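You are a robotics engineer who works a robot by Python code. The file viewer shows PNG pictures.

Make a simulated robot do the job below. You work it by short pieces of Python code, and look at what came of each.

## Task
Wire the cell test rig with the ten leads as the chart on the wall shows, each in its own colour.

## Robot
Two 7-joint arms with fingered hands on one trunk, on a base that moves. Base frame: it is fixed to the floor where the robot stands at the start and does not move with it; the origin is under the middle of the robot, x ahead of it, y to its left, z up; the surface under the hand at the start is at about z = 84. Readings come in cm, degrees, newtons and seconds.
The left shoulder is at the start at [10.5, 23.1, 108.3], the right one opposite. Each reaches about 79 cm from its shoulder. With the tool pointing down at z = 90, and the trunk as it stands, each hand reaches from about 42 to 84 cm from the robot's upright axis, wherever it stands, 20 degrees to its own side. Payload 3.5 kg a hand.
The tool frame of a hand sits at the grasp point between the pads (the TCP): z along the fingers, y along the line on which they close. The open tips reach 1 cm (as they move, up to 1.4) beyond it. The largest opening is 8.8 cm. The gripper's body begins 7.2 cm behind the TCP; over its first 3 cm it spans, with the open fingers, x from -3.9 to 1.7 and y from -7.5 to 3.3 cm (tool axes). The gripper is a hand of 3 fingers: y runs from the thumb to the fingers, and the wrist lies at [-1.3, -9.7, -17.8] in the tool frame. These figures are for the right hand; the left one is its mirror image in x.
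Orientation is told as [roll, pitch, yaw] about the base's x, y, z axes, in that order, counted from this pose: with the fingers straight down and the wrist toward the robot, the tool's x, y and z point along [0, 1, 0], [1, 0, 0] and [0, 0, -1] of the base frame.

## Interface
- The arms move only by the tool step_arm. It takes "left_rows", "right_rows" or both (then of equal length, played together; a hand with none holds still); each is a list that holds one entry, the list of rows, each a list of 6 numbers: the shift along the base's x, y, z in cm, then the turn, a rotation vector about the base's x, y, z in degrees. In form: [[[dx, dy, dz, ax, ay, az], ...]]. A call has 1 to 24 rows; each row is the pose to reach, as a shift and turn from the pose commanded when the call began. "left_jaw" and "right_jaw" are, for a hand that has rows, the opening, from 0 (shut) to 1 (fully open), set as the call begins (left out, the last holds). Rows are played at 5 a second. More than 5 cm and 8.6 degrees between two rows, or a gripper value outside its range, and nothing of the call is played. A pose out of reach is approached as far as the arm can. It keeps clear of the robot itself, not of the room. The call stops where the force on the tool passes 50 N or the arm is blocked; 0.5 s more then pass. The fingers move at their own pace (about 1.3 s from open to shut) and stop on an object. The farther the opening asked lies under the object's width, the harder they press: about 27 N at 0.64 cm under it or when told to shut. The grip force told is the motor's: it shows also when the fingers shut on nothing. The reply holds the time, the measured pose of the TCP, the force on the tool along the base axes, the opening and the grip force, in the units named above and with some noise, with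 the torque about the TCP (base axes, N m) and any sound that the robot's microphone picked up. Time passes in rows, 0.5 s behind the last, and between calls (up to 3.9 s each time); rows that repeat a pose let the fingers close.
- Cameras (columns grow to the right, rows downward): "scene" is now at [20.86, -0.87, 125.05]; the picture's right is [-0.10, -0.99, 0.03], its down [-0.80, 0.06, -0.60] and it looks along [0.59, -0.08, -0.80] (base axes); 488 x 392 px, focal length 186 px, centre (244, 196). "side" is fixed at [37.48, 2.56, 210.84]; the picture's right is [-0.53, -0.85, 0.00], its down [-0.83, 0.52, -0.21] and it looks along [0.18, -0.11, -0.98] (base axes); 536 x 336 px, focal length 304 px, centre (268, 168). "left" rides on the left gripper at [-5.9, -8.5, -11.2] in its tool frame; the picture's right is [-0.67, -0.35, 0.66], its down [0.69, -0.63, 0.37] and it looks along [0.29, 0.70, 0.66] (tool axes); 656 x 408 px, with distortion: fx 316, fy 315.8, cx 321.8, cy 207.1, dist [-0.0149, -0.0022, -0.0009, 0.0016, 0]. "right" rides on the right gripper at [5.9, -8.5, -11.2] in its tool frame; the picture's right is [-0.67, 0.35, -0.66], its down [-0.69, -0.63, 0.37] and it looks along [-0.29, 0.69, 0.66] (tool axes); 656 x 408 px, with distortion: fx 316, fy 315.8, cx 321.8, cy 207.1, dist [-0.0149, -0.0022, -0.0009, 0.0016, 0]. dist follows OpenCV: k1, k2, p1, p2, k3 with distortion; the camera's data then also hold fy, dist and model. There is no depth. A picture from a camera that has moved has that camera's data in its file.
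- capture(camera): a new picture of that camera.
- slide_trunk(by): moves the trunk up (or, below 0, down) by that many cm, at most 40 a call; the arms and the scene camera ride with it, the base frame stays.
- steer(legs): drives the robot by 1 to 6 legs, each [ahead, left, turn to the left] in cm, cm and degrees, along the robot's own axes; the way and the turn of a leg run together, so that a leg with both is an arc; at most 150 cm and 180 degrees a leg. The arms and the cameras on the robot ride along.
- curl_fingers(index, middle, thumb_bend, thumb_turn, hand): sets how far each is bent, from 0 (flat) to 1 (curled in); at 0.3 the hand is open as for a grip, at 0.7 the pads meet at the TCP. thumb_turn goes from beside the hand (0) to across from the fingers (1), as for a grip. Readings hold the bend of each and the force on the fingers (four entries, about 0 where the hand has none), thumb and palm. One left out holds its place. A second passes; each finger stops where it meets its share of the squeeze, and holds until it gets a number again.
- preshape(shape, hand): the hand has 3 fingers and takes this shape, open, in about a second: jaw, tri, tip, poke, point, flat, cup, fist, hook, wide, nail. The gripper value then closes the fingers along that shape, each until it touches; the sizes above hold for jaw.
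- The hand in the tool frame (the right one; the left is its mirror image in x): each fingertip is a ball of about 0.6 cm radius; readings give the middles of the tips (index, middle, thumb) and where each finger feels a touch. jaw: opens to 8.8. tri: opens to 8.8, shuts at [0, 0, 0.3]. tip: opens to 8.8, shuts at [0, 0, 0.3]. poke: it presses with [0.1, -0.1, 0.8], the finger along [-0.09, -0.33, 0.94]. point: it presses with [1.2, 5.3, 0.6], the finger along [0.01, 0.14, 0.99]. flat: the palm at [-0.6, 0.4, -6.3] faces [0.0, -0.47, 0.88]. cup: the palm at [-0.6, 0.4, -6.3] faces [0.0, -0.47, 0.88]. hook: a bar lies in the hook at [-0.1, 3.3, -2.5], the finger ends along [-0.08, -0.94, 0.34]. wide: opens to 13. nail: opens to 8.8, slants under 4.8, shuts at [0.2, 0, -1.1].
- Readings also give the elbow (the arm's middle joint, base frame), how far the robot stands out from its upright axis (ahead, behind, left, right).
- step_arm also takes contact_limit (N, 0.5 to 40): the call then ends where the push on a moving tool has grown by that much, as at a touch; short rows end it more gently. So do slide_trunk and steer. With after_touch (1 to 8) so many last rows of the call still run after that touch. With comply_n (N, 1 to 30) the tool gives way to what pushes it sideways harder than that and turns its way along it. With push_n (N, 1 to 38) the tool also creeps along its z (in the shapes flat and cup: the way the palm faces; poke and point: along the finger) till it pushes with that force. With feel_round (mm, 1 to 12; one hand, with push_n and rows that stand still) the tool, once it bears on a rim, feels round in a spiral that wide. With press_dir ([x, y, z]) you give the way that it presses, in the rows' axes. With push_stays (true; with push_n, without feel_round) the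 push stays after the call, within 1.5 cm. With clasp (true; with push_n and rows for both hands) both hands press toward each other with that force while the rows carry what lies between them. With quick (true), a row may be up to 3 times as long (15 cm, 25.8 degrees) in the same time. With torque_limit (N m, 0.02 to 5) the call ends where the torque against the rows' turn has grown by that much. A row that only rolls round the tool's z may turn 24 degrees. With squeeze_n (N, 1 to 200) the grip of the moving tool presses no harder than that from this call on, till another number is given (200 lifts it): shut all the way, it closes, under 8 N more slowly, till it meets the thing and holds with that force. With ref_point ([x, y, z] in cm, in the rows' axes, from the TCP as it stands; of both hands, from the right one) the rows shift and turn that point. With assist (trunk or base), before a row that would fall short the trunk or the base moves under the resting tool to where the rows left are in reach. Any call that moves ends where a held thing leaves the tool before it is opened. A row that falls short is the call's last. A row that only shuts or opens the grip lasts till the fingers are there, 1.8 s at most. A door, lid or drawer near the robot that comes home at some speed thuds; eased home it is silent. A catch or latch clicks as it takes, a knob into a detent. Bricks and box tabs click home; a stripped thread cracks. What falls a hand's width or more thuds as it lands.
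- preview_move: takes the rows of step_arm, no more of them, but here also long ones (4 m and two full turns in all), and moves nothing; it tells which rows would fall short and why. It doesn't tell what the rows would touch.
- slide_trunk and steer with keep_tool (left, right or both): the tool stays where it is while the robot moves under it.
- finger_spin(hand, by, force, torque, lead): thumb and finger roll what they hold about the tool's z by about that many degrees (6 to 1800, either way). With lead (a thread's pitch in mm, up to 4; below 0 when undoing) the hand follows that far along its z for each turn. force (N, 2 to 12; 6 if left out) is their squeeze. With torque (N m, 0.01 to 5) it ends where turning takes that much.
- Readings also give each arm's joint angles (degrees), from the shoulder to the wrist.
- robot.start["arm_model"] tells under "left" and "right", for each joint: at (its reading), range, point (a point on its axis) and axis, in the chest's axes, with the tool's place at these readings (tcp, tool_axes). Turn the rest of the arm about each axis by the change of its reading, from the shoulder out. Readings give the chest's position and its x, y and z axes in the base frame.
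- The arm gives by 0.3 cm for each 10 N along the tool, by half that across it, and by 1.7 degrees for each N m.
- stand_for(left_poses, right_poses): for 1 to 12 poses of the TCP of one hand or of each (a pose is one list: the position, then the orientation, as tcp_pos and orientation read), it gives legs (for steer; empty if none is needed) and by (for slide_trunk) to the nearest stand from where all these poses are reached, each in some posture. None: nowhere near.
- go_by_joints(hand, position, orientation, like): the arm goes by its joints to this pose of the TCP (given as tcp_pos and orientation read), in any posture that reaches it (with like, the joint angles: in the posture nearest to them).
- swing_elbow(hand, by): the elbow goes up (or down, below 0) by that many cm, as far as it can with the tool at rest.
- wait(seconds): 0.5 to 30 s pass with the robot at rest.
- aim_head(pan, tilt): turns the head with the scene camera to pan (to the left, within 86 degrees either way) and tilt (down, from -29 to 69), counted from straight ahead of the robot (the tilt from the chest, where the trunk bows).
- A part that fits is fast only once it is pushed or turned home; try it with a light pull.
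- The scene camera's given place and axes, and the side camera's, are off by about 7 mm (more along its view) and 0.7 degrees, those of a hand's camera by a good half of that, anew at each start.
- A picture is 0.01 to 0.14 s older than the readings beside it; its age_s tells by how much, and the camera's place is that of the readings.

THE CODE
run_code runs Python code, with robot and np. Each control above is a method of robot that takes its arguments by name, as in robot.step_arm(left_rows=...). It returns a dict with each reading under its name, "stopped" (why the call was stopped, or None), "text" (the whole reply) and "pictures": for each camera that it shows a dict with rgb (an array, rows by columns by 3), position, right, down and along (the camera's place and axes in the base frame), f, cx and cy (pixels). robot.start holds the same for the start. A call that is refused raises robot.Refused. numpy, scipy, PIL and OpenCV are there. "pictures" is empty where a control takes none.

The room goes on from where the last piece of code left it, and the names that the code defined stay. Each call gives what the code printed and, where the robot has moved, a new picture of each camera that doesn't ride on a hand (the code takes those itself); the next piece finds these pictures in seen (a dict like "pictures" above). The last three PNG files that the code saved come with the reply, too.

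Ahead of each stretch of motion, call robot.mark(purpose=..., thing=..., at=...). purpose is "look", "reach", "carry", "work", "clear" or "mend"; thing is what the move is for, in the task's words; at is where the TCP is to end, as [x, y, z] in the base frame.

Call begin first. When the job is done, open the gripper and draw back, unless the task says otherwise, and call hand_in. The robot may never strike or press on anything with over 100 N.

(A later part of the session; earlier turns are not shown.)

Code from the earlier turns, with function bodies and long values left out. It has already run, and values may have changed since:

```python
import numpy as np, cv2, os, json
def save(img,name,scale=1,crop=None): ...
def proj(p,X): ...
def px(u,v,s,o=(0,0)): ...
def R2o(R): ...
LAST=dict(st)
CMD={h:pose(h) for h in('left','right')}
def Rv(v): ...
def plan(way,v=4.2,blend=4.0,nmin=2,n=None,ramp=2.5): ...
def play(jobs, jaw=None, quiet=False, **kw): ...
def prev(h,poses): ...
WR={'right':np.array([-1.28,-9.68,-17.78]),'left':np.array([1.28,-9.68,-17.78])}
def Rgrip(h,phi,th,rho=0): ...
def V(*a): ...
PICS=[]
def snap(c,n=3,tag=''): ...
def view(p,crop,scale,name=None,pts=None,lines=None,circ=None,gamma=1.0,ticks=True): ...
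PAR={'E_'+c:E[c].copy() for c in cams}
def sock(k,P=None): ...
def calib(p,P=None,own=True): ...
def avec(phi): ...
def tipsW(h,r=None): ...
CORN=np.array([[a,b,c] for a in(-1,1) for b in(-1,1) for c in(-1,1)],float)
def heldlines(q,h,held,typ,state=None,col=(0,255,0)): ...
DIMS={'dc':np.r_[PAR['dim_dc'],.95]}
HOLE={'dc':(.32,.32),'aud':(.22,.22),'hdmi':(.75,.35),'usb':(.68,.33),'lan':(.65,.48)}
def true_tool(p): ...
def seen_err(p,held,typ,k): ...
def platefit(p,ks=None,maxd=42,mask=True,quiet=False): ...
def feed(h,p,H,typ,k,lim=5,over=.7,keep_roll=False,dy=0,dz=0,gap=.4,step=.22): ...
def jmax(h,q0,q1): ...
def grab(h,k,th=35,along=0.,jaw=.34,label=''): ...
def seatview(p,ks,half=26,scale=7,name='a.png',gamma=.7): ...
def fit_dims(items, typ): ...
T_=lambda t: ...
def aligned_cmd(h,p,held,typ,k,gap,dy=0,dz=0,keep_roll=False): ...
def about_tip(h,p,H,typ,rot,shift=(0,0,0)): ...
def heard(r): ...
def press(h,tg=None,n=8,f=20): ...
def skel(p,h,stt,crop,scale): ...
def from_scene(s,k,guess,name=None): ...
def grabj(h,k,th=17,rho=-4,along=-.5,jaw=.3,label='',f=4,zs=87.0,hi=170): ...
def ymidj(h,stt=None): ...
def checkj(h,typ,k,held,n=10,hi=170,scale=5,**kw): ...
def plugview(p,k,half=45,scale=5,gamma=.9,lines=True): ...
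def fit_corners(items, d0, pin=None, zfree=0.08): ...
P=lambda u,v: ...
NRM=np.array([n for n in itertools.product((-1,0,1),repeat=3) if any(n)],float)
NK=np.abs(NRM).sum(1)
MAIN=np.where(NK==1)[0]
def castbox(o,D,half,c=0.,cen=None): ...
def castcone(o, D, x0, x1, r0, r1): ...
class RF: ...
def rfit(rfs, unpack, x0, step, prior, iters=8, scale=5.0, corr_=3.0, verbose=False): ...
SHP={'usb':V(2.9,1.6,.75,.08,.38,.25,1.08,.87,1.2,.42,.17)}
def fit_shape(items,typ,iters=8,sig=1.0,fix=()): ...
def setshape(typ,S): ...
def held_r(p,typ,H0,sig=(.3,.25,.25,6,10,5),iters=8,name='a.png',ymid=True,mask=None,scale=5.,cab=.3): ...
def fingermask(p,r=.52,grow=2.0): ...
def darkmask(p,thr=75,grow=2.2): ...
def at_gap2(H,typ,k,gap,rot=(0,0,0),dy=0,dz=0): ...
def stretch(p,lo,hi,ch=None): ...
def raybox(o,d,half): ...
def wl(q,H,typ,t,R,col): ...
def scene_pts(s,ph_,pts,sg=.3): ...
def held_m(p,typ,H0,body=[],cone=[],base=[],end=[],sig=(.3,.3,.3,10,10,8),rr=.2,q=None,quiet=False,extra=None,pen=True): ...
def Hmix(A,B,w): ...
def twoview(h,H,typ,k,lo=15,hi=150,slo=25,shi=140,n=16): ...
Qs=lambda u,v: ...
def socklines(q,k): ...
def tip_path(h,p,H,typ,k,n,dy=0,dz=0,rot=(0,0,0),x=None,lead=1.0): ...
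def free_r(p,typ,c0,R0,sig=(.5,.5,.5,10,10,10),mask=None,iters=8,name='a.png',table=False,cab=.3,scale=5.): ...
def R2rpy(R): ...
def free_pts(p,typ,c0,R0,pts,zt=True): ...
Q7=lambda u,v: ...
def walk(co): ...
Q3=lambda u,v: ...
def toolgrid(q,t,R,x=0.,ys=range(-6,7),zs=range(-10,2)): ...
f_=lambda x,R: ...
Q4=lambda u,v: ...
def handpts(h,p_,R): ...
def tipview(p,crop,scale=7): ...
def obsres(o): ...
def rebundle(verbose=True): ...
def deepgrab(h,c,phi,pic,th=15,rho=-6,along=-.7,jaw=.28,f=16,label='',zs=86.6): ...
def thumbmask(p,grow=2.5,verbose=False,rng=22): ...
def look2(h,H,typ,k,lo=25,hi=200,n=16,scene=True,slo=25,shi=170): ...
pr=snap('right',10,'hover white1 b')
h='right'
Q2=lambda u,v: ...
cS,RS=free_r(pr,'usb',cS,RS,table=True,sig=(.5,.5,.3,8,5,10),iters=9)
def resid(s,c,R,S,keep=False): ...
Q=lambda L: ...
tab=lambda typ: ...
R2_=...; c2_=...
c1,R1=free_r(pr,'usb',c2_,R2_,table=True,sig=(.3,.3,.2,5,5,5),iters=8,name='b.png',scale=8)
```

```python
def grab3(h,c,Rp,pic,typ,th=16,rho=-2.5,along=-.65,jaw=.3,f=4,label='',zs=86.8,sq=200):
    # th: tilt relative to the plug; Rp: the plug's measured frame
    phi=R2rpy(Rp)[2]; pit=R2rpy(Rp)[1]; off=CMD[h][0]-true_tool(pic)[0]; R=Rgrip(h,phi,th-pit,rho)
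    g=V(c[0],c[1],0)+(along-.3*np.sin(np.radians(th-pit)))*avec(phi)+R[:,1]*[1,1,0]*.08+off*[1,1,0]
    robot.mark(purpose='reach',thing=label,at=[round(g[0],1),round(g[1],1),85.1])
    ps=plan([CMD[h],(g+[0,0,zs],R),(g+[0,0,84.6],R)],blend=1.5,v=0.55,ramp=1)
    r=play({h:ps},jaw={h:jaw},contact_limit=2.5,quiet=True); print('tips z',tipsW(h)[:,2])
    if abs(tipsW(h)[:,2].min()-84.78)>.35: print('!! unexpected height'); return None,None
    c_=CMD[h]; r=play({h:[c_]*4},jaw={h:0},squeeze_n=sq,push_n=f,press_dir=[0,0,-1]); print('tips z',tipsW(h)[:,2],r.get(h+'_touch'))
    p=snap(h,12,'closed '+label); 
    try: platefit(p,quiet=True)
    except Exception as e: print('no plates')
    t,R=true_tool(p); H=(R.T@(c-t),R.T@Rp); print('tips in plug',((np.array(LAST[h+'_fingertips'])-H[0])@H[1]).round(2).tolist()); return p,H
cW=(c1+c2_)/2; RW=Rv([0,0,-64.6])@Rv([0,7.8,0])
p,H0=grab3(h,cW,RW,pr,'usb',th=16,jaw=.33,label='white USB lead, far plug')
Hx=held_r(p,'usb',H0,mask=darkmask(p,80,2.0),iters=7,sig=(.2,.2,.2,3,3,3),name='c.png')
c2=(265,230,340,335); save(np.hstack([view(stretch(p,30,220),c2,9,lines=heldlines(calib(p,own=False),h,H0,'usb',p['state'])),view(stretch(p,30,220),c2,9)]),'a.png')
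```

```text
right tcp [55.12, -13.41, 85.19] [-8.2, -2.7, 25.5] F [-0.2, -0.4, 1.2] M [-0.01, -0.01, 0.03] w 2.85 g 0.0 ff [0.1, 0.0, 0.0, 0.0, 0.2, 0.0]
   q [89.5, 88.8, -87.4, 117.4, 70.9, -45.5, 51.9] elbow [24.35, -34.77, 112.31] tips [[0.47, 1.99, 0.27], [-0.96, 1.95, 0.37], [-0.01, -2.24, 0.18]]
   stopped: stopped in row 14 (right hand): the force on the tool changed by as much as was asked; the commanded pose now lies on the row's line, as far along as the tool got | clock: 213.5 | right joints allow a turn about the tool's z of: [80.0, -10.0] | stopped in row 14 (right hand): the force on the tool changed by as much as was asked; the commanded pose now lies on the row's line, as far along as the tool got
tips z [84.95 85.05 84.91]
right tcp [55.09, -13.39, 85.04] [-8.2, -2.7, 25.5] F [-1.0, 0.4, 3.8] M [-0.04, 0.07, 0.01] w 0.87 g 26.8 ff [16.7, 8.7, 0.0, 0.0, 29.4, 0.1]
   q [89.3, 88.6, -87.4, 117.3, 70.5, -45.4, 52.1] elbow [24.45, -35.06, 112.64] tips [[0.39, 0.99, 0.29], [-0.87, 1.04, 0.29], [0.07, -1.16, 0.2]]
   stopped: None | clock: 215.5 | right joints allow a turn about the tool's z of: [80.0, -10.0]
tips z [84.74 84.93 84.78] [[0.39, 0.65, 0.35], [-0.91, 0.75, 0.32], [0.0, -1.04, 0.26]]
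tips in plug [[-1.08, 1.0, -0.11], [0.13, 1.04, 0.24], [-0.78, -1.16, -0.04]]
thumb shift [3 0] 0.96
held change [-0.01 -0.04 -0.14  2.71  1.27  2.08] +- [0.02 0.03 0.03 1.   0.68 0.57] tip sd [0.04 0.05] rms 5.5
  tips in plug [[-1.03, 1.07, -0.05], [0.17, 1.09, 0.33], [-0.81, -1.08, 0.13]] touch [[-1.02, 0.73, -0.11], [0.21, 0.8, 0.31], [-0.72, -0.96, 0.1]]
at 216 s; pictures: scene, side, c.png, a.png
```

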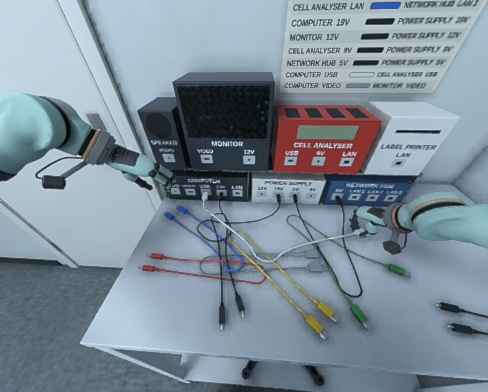

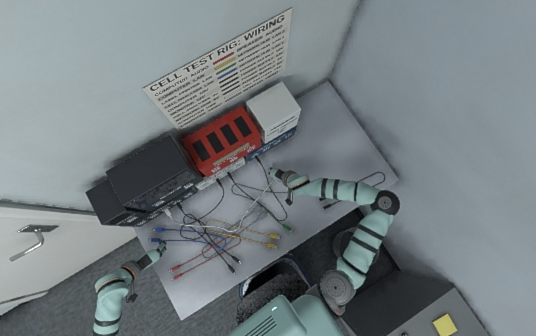

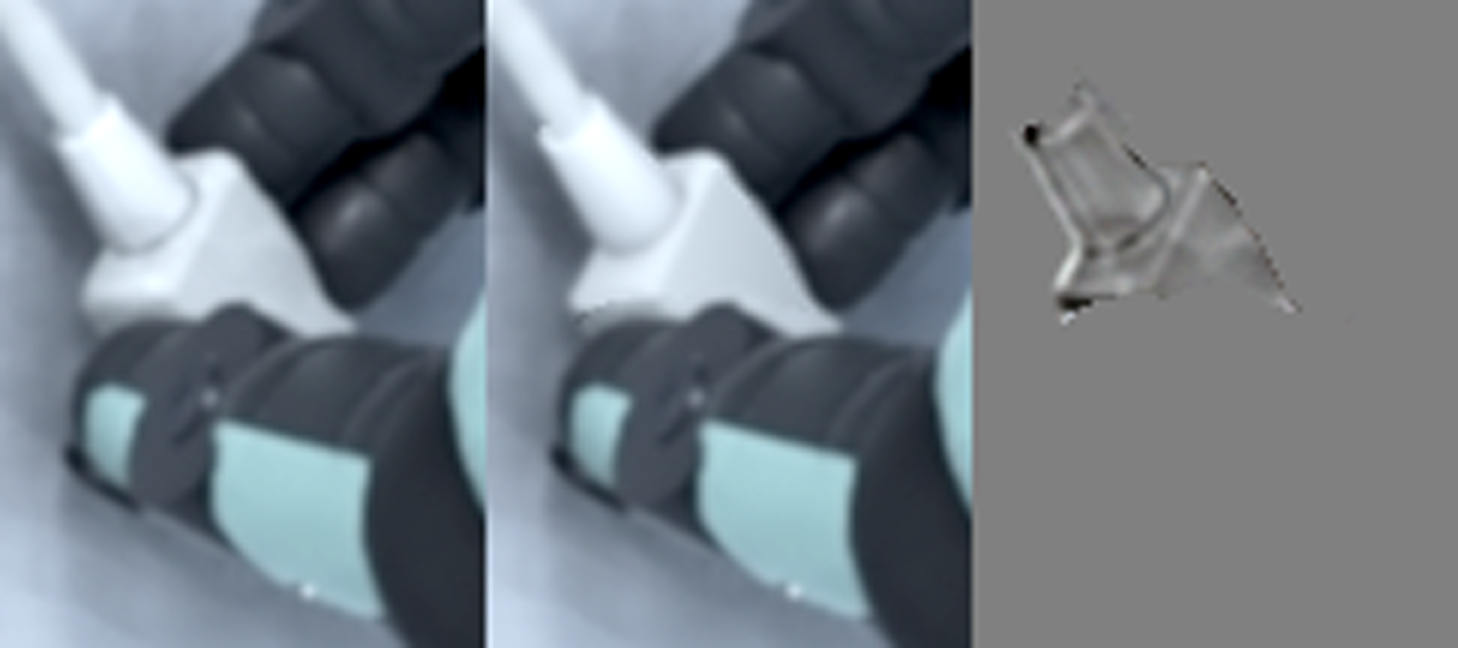

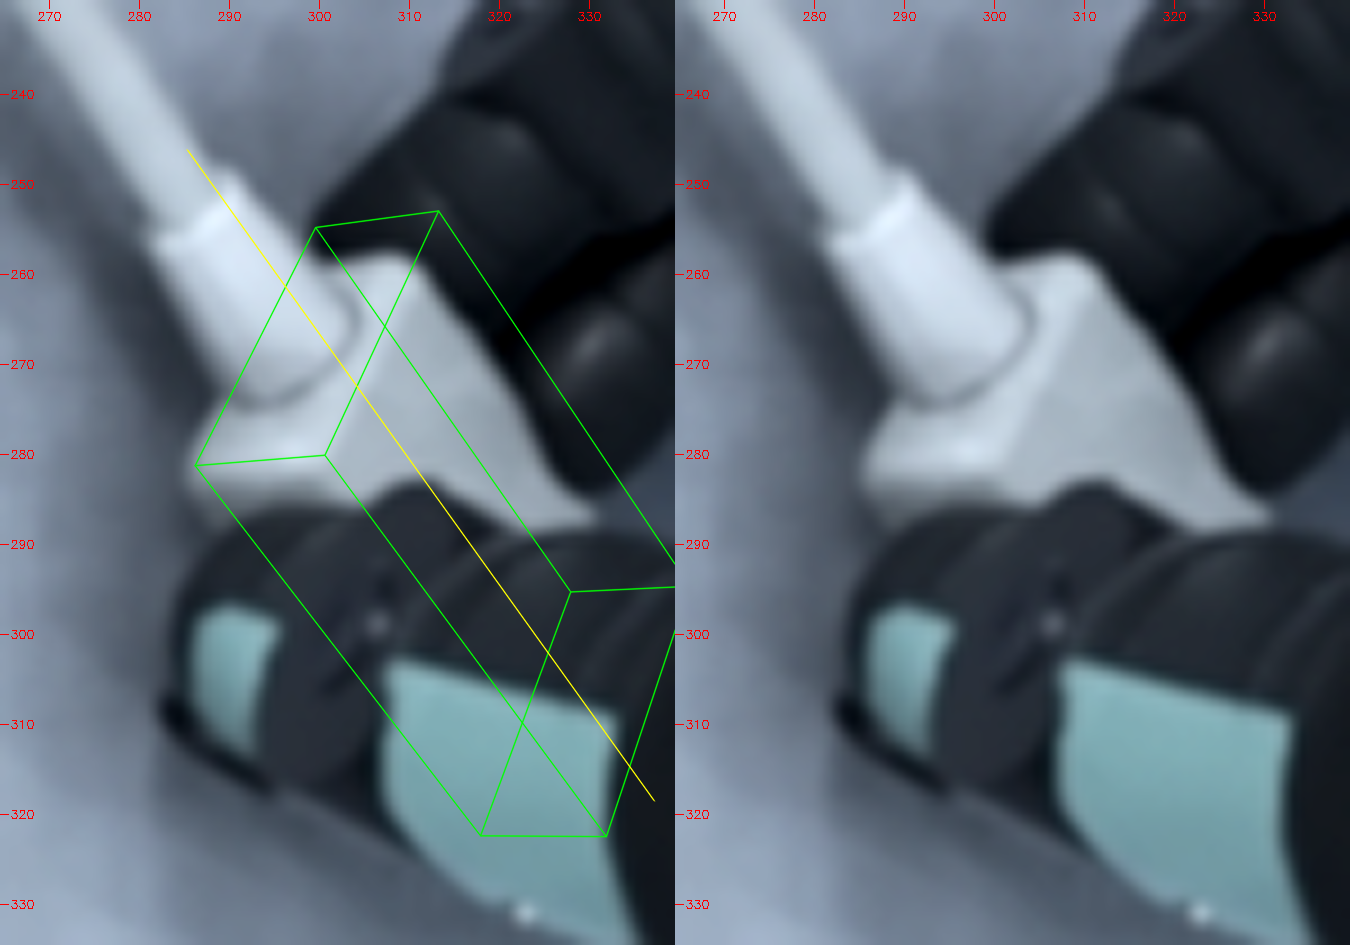

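```python
Hw=(Hx[0],Hmix(H0,Hx,.5)[1]); Hg=Hw
tg=at_gap2(Hw,'usb','anU',.7); print(tg[0],R2o(tg[1]),'wrist',tg[0]+tg[1]@WR[h])
c=CMD[h]; ps=plan([c,(c[0]+V(0,0,5),c[1]),(V(55,-2,100.5),Rv([0,0,-22])@tg[1]),(tg[0]+V(-3,0,.2),tg[1]),tg],v=4,blend=3); prev(h,ps)
robot.mark(purpose='carry',thing='white USB lead to CELL ANALYSER USB',at=tg[0].round(1).tolist())
r=play({h:ps}); print(r.get(h+'_touch'))
p,s=look2(h,Hw,'usb','anU',lo=20,hi=230,slo=30,shi=220)
Hx=held_r(p,'usb',Hw,mask=darkmask(p,70,2.0),iters=8,sig=(.15,.15,.15,3,3,2),name='c.png'); print('err',seen_err(p,Hx,'usb','anU'))
```

```text
[ 62.47   6.26 100.88] [-16.74  -1.33  89.55] wrist [ 58.5   -3.79 118.05]
every row is in reach
right fingertips at the last pose, as now bent (base frame): [[62.2, 7.1, 100.4], [63.4, 7.1, 100.8], [62.5, 4.9, 100.6]]
right tcp [62.5, 6.13, 100.79] [-16.8, -1.4, 89.5] F [0.4, -0.7, 0.2] M [-0.01, -0.01, -0.06] w 0.84 g 26.7 ff [16.5, 10.7, 0.0, 0.0, 27.0, 0.0]
   q [105.1, 57.5, -70.7, 80.4, 135.8, -70.3, -32.0] elbow [36.49, -22.69, 113.58] tips [[0.68, 0.89, 0.36], [-0.89, 1.09, 0.2], [-0.01, -1.16, 0.21]]
   stopped: None | clock: 219.1 | right joints allow a turn about the tool's z of: [180.0, -70.0]
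[[0.66, 0.61, 0.35], [-0.91, 0.65, 0.3], [-0.09, -0.95, 0.19]]
true-reading [-0.11 -0.03  0.1 ] rot [-0.11 -0.03 -0.06] {'monV': (20, 0.3), 'anU': (6, 0.17), 'cU': (18, 0.33), 'c19': (16, 0.37), 'cL': (20, 0.31), 'p12': (17, 0.05), 'p19': (17, 0.11), 'p5': (18, 0.18), 'h1': (2, 0.7)}
scene crop (280, 152, 306, 178)
crop (265, 230, 340, 335) err (array([-0.78, -0.17,  0.01]), array([-0.03, -0.12, -0.11]))
thumb shift [3 1] 0.93
held change [-0.08 -0.02  0.01  1.26  1.6   4.8 ] +- [0.04 0.04 0.05 1.22 1.   0.85] tip sd [0.06 0.07] rms 10.5
  tips in plug [[-1.14, 1.08, -0.23], [0.31, 1.15, 0.41], [-0.72, -1.02, 0.12]] touch [[-1.15, 0.8, -0.22], [0.33, 0.7, 0.32], [-0.63, -0.82, 0.17]]
err (array([-0.86,  0.01, -0.04]), array([1.23, 1.48, 4.69]))
at 219 s; pictures: scene, side, b.png, a.png, c.png
```

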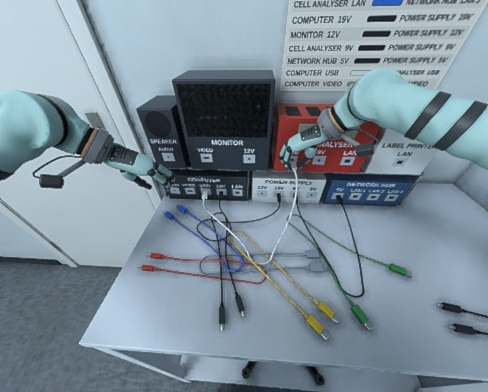

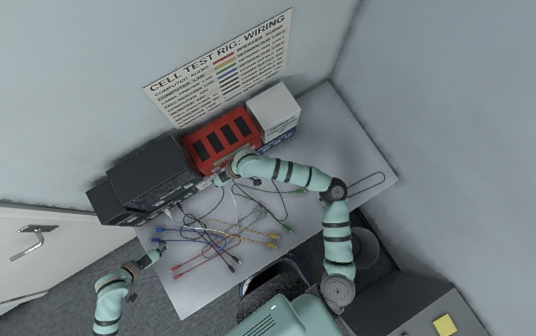

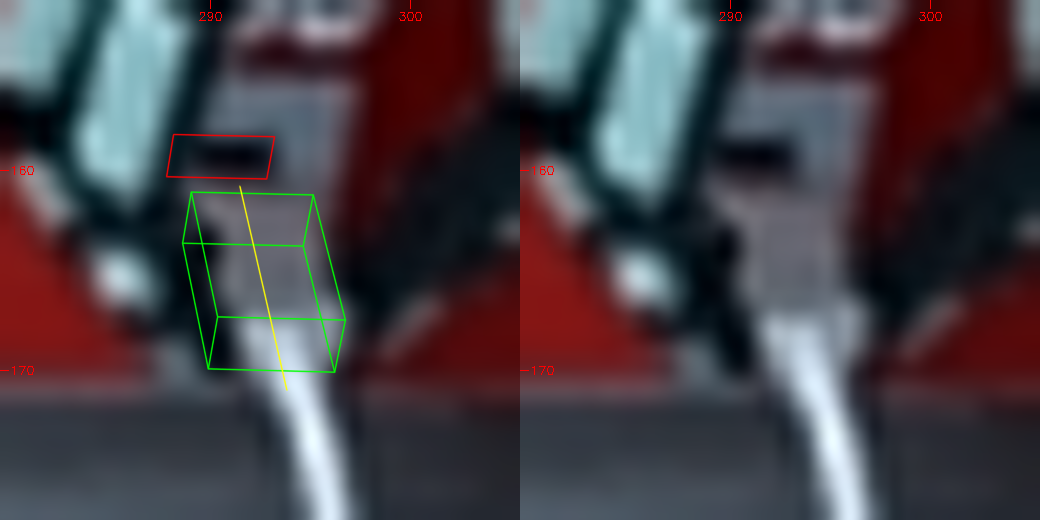

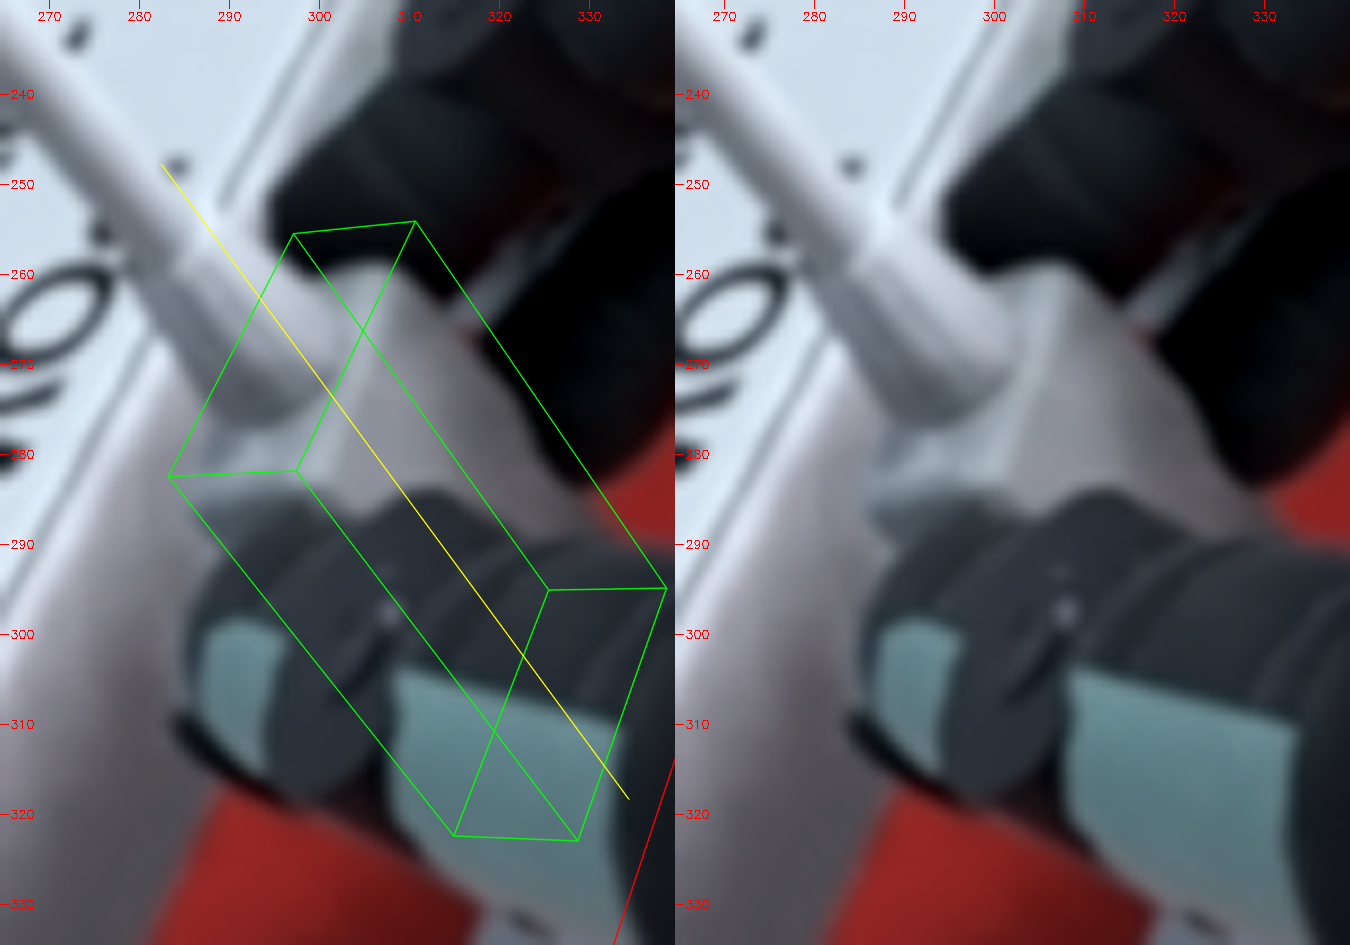

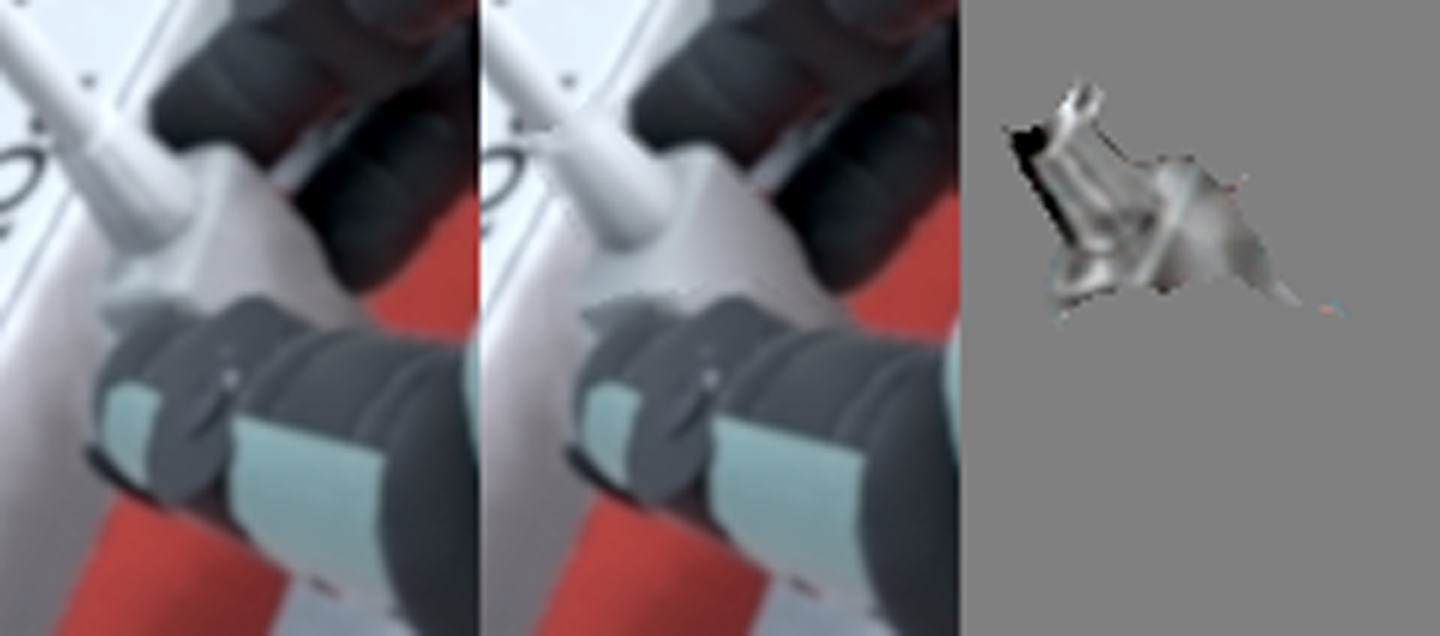

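```python
Hw=Hmix(Hw,Hx,.55)
robot.mark(purpose='work',thing='white USB plug into CELL ANALYSER USB',at=[64.3,6.2,100.9])
x0_=LAST['right_tcp_pos'][0]
r=feed(h,p,Hw,'usb','anU',lim=4,gap=.25,over=.7,step=.18); print('went',LAST['right_tcp_pos'][0]-x0_,r.get('right_touch'))
p,s=look2(h,Hw,'usb','anU',lo=20,hi=230,slo=30,shi=220)
```

```text
right tcp [63.32, 6.3, 100.67] [-17.4, -0.6, 87.5] F [-1.1, 1.7, 0.0] M [-0.01, 0.02, 0.01] w 0.83 g 27.3 ff [16.8, 10.0, 0.1, 0.0, 25.3, 0.0]
   q [105.8, 56.1, -71.6, 78.7, 133.6, -69.8, -30.2] elbow [37.1, -21.89, 114.08] tips [[0.74, 1.0, 0.3], [-0.79, 0.99, 0.3], [0.2, -1.22, 0.17]]
   stopped: stopped in row 7 (right hand): the force on the tool changed by as much as was asked; the commanded pose now lies on the row's line, as far along as the tool got | clock: 220.9 | right joints allow a turn about the tool's z of: [180.0, -70.0] | stopped in row 7 (right hand): the force on the tool changed by as much as was asked; the commanded pose now lies on the row's line, as far along as the tool got
went 0.8200000000000003 [[0.65, 0.77, 0.31], [-0.85, 0.69, 0.24], [0.24, -0.82, 0.22]]
true-reading [-0.04  0.04  0.12] rot [-0.17 -0.13  0.08] {'monV': (20, 0.35), 'mon12': (7, 0.38), 'anU': (5, 0.24), 'cU': (18, 0.35), 'c19': (17, 0.34), 'cL': (20, 0.29), 'p12': (17, 0.06), 'p19': (17, 0.14), 'p5': (18, 0.14), 'h1': (2, 0.2)}
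scene crop (278, 150, 304, 176)
crop (265, 230, 340, 335) err (array([ 0.07,  0.05, -0.09]), array([-0.18,  0.33,  0.41]))
at 221 s; pictures: scene, side, b.png, a.png
```

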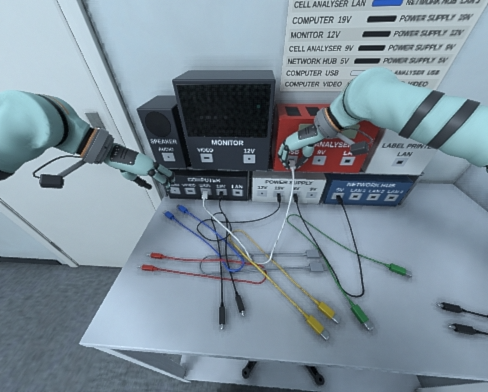

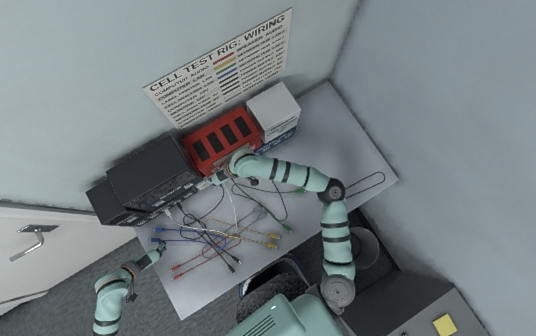

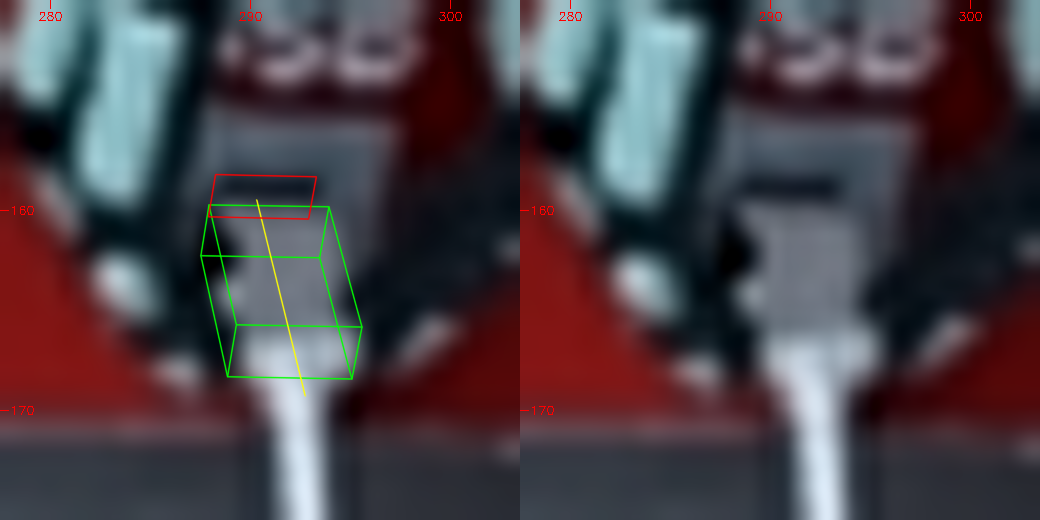

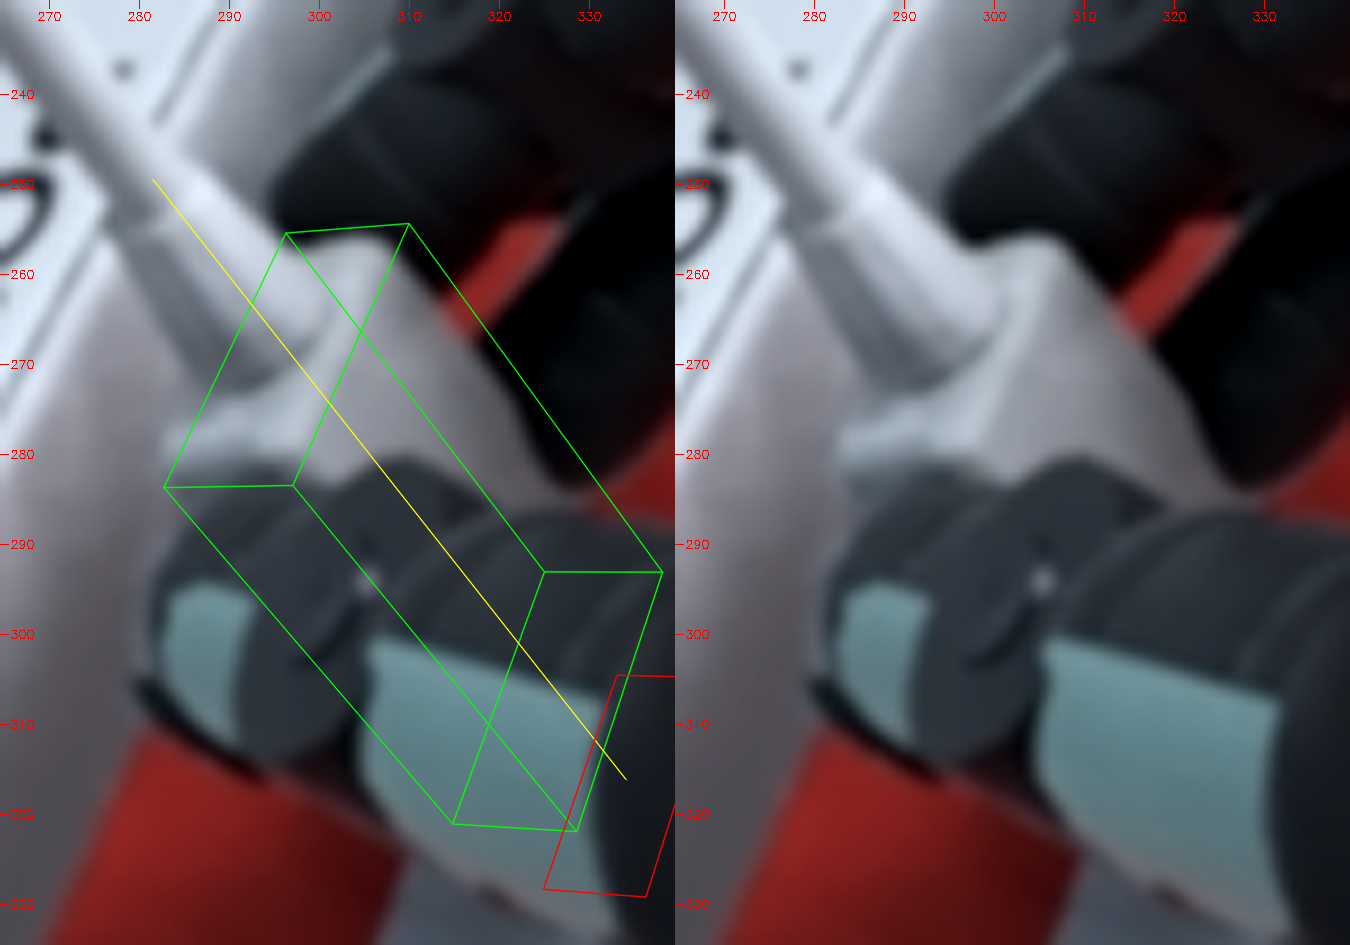

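```python
import inspect
h='right'
robot.mark(purpose='work',thing='white lead: press plug into ANALYSER USB',at=[64.3,6.3,100.7])
c=CMD[h]; r=press(h,(c[0]+V(0,0,.04),c[1]),n=9,f=23); print(r['text'][-600:])
```

```text
right tcp [64.34, 6.69, 100.9] [-17.4, -0.8, 87.5] F [-12.5, 9.4, 0.7] M [0.05, 0.06, 0.05] w 0.91 g 27.3 ff [21.2, 8.7, 0.0, 0.1, 25.7, 0.1]
   q [105.8, 53.8, -71.0, 74.3, 134.5, -71.1, -32.0] elbow [37.39, -21.2, 113.54] tips [[0.56, 1.43, 0.36], [-0.79, 0.99, 0.3], [0.91, -0.8, 0.14]]
   stopped: None | clock: 223.2 | right joints allow a turn about the tool's z of: [180.0, -50.0]
went 1.02
.1]
right_fingertips: [[0.56, 1.43, 0.36], [-0.79, 0.99, 0.3], [0.91, -0.8, 0.14]]
right_touch: [[0.7, 1.17, 0.42], [-0.66, 0.71, 0.37], [0.79, -0.52, 0.11]]
right_joint angles: [105.8, 53.8, -71.0, 74.3, 134.5, -71.1, -32.0]
right_elbow: [37.39, -21.2, 113.54]
right joints allow a turn about the tool's z of: [180.0, -50.0]
trunk travel left (down, up): [-15.0, 30.5]
robot x, y, heading: [0.28, 14.53, 0.2]
stands out: [66.1, 26.4, 57.1, 42.3]
chest position: [4.43, 15.08, 106.73]
chest axes: [[0.9698, 0.0008, -0.244], [-0.0015, 1.0, -0.0027], [0.244, 0.003, 0.9698]]
head pan, tilt: [3.9, 26.9]
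at 223 s; pictures: scene, side
```

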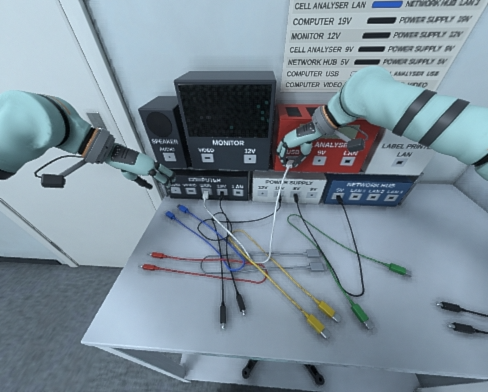

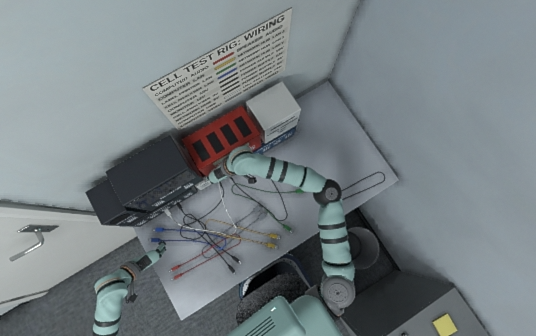

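```python
print(r['text'][:900])
pprev=p
p,s=look2(h,Hw,'usb','anU')
print(pprev['state']['right_fingertips'],pprev['state']['right_tcp_pos'])
```

```text
clock: 223.2
left_tcp_pos: [52.77, 38.2, 100.73]
left_orientation: [21.8, -3.2, -90.2]
left_wrist_force: [-0.1, -0.2, -1.1]
left_mean force: [-0.04, -0.04, -0.27]
left_moment: [0.0, 0.04, 0.0]
left_gripper_width: 3.01
left_gripper_force: 0.1
left_shape: jaw
left_bend: [0.55, 0.55, 0.56, 1.0]
left_finger forces: [0.0, 0.0, 0.1, 0.1, 0.2, 0.0]
left_fingertips: [[-0.51, 2.26, 0.41], [0.93, 2.2, 0.32], [-0.12, -2.34, 0.29]]
left_joint angles: [69.3, 81.5, -31.7, 106.7, 136.2, -78.9, -32.4]
left_elbow: [25.44, 64.74, 108.02]
right_tcp_pos: [64.34, 6.69, 100.9]
right_orientation: [-17.4, -0.8, 87.5]
right_wrist_force: [-12.5, 9.4, 0.7]
right_mean force: [-12.47, 6.99, 0.21]
right_moment: [0.05, 0.06, 0.05]
right_gripper_width: 0.91
right_gripper_force: 27.3
right_shape: jaw
right_bend: [0.62, 0.66, 0.65, 0.97]
right_finger forces: [21.2, 8.7, 0.0, 0.1, 25.7, 0.1]
right_fingertips: [[0.56, 1.43
true-reading [-0.03  0.07  0.11] rot [-0.21 -0.1   0.  ] {'monV': (20, 0.31), 'mon12': (13, 0.37), 'anU': (6, 0.32), 'cU': (18, 0.37), 'c19': (17, 0.37), 'cL': (20, 0.29), 'p12': (17, 0.1), 'p19': (17, 0.17), 'p5': (17, 0.14), 'h1': (2, 1.46)}
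scene crop (277, 147, 303, 173)
crop (265, 230, 340, 335) err (array([1.1 , 0.48, 0.14]), array([-0.02,  0.24,  0.42]))
[[0.74, 1.0, 0.3], [-0.79, 0.99, 0.3], [0.2, -1.22, 0.17]] [63.32, 6.3, 100.67]
at 223 s; pictures: b.png, a.png
```

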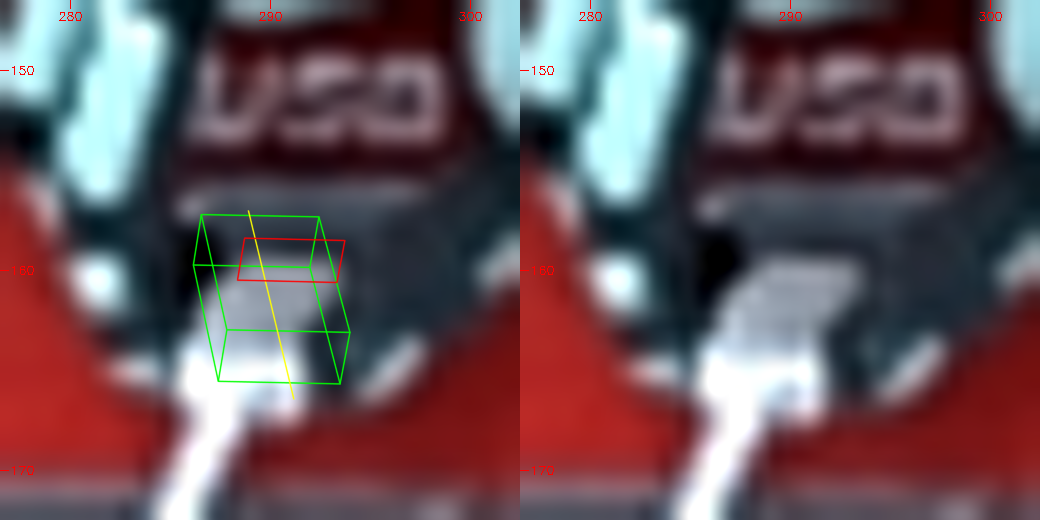

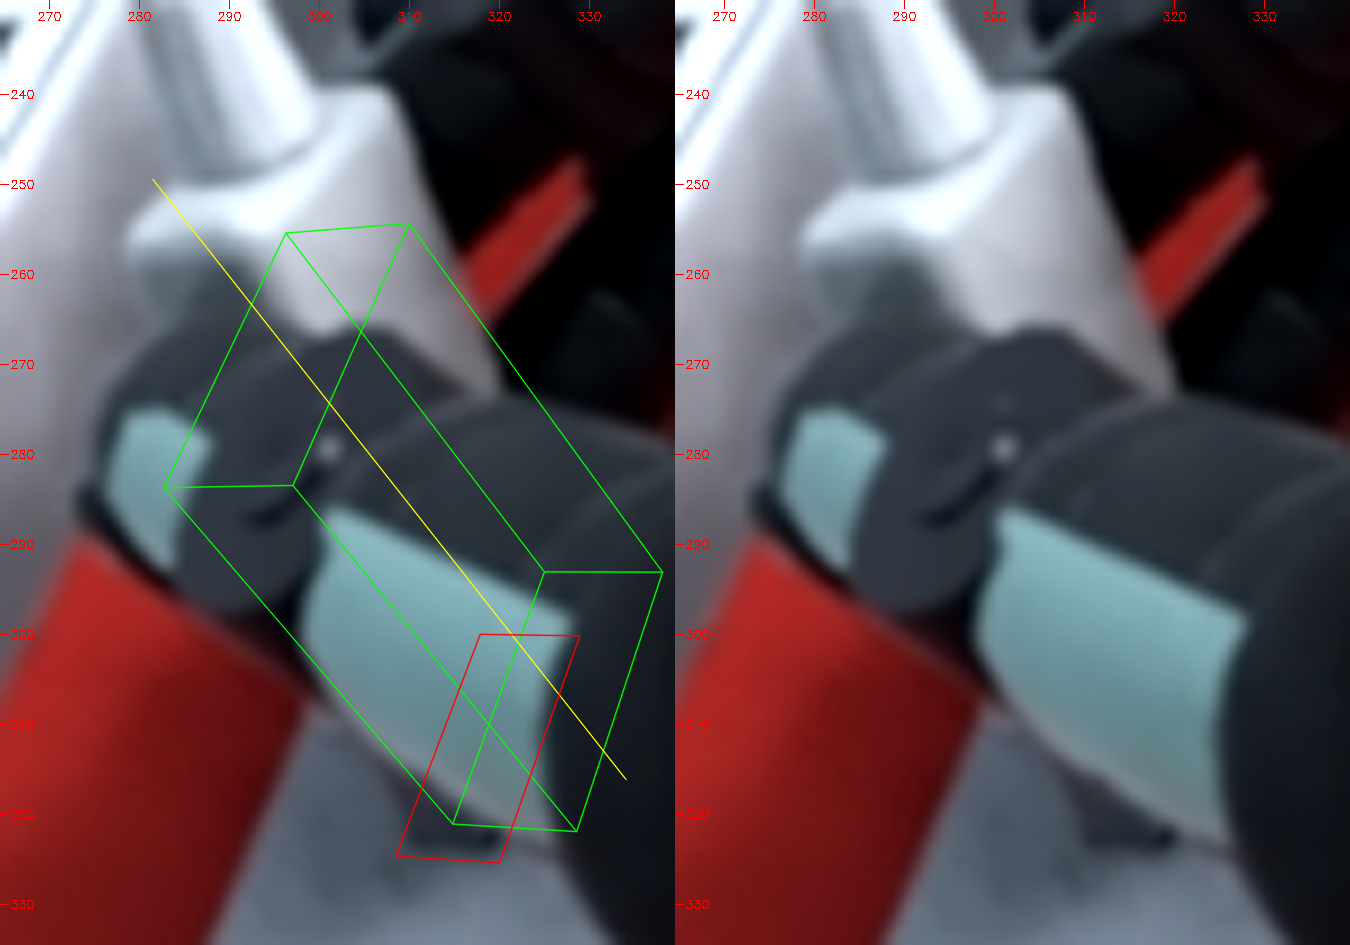

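```python
t,R=true_tool(p)
Rp0=Rv([0,0,-18]); c0=sock('anU')-Rp0[:,0]*(1.5+.84-.1)
H1=(R.T@(c0-t),R.T@Rp0)
H2=held_r(p,'usb',H1,mask=darkmask(p,70,2),sig=(.5,.4,.4,12,12,10),ymid=False,iters=12)
print(seen_err(p,H2,'usb','anU'))
print(tipsW(h))
qs=calib(s); cr=(277,147,303,173); st_=stretch(s,25,170)
save(np.hstack([view(st_,cr,20,lines=wl(qs,H2,'usb',t,R,(0,255,0))+socklines(qs,'anU')[:4]),view(st_,cr,20)]),'b.png')
```

```text
thumb shift [ -5 -17] 0.84
held change [ 0.05 -0.08  0.11  0.15  1.64  0.08] +- [0.01 0.02 0.02 0.42 0.27 0.27] tip sd [0.02 0.02] rms 7.8
  tips in plug [[-0.63, 1.28, -0.15], [0.7, 1.18, 0.35], [-0.43, -0.98, -0.05]] touch [[-0.67, 1.0, -0.25], [0.67, 0.89, 0.24], [-0.41, -0.68, 0.01]]
(array([ 0.11, -0.12,  0.05]), array([  0.41,   1.6 , -17.92]))
[[ 63.98   8.14 100.41]
 [ 65.23   7.64 100.86]
 [ 63.48   5.93 100.48]]
at 223 s; pictures: a.png, b.png
```

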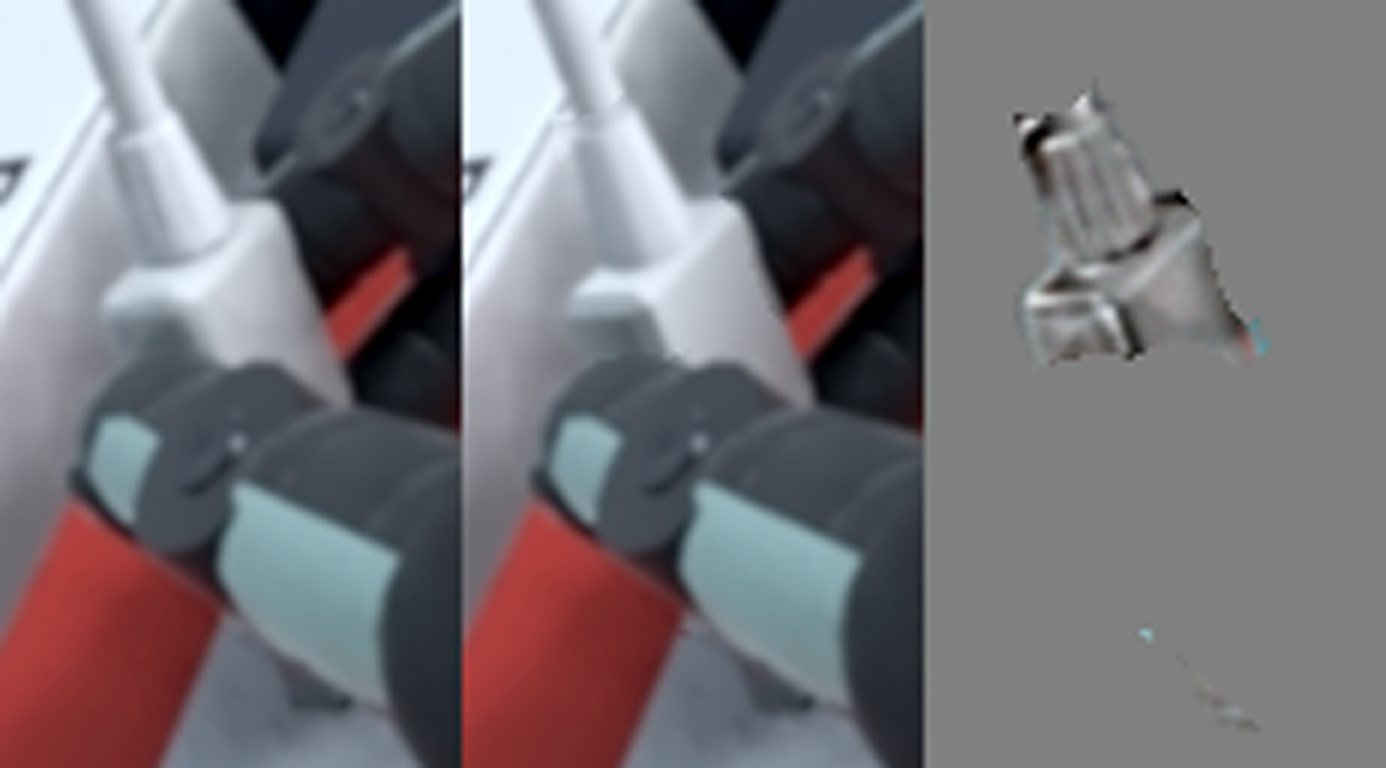

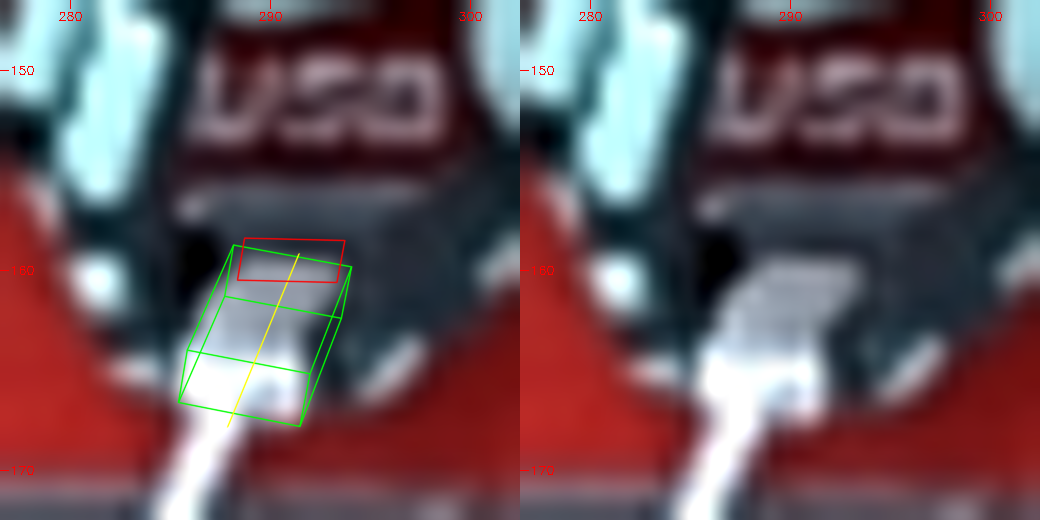

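```python
print([(q['id'],q['cam'],q['tag']) for q in PICS[-16:]])
print(HOLE, sock('anU'), sock('cU'))
ims=[]
for q_ in PICS[-16:]:
    if q_['cam']=='scene': continue
    qq=calib(q_); u=proj(qq,sock('anU'))[0]; 
    if 20<u[0]<630 and 20<u[1]<390:
        u=u.round().astype(int); cr=(int(u[0]-30),int(u[1]-30),int(u[0]+30),int(u[1]+30))
        ims.append(view(stretch(q_,10,200),cr,7,lines=socklines(qq,'anU'))); print(q_['id'],q_['tag'],u)
ims=ims[-6:]
while len(ims)%3: ims.append(ims[0]*0)
save(np.vstack([np.hstack(ims[i:i+3]) for i in range(0,len(ims),3)]),'a.png')
```

```text
[(106, 'left', 'near cU'), (107, 'scene', 'near cU'), (108, 'left', 'near cU'), (109, 'scene', 'near cU'), (110, 'left', 'near cU'), (111, 'scene', 'near cU'), (112, 'left', 'after cU'), (113, 'right', 'hover white1 b'), (114, 'scene', ''), (115, 'right', 'closed white USB lead, far plug'), (116, 'right', 'near anU'), (117, 'scene', 'near anU'), (118, 'right', 'near anU'), (119, 'scene', 'near anU'), (120, 'right', 'near anU'), (121, 'scene', 'near anU')]
{'dc': (0.32, 0.32), 'aud': (0.22, 0.22), 'hdmi': (0.75, 0.35), 'usb': (0.68, 0.33), 'lan': (0.65, 0.48)} [ 66.28   6.2  100.53] [66.26 31.79 88.04]
106 near cU [143  73]
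108 near cU [145  78]
110 near cU [146  76]
112 after cU [228 159]
116 near anU [342 324]
118 near anU [335 316]
120 near anU [319 312]
at 223 s; pictures: a.png
```

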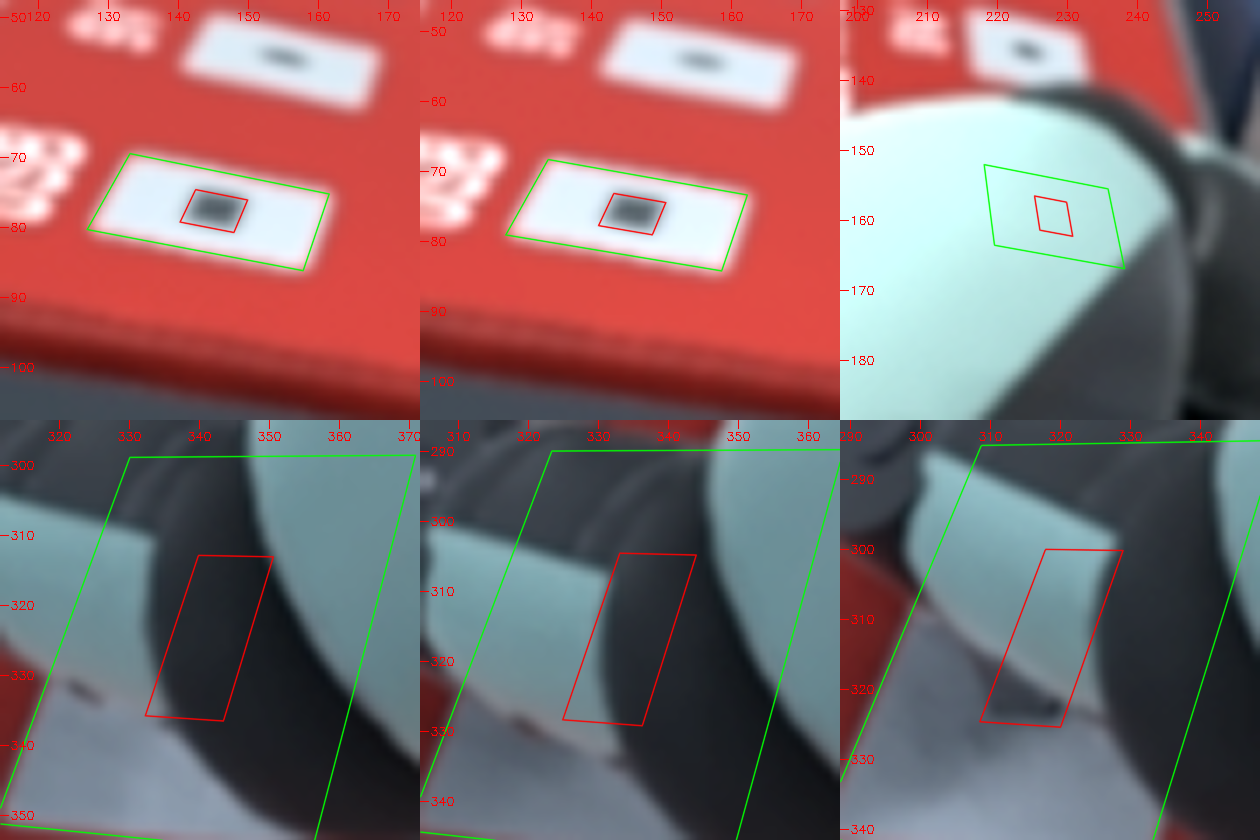

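```python
def tiplines(q,H,typ,t,R,col=(255,255,0)):
    S=SHP[typ]; Rp=R@H[1]; c=t+R@H[0]; L=[]
    P=np.array([[x,a*S[8]/2,b*S[9]/2] for x in(S[0]/2,S[0]/2+S[7]) for a,b in((1,1),(1,-1),(-1,-1),(-1,1))]); u=proj(q,c+P@Rp.T)
    for i in range(4): L+=[(u[4+i],u[4+(i+1)%4],col),(u[i],u[4+i],col)]
    return L
qq=calib(p); cr=(298,300,334,336)
save(np.hstack([view(stretch(p,20,140),cr,18,lines=socklines(qq,'anU')[:4]+tiplines(qq,H2,'usb',t,R)),view(stretch(p,20,140),cr,18)]),'a.png')
q2=PICS[118]; qq2=calib(q2); t2,R2=true_tool(q2); cr=(312,306,348,342)
save(np.hstack([view(stretch(q2,20,160),cr,18,lines=socklines(qq2,'anU')[:4]+tiplines(qq2,Hw,'usb',t2,R2)),view(stretch(q2,20,160),cr,18)]),'b.png')
```

```text
at 223 s; pictures: a.png, b.png
```

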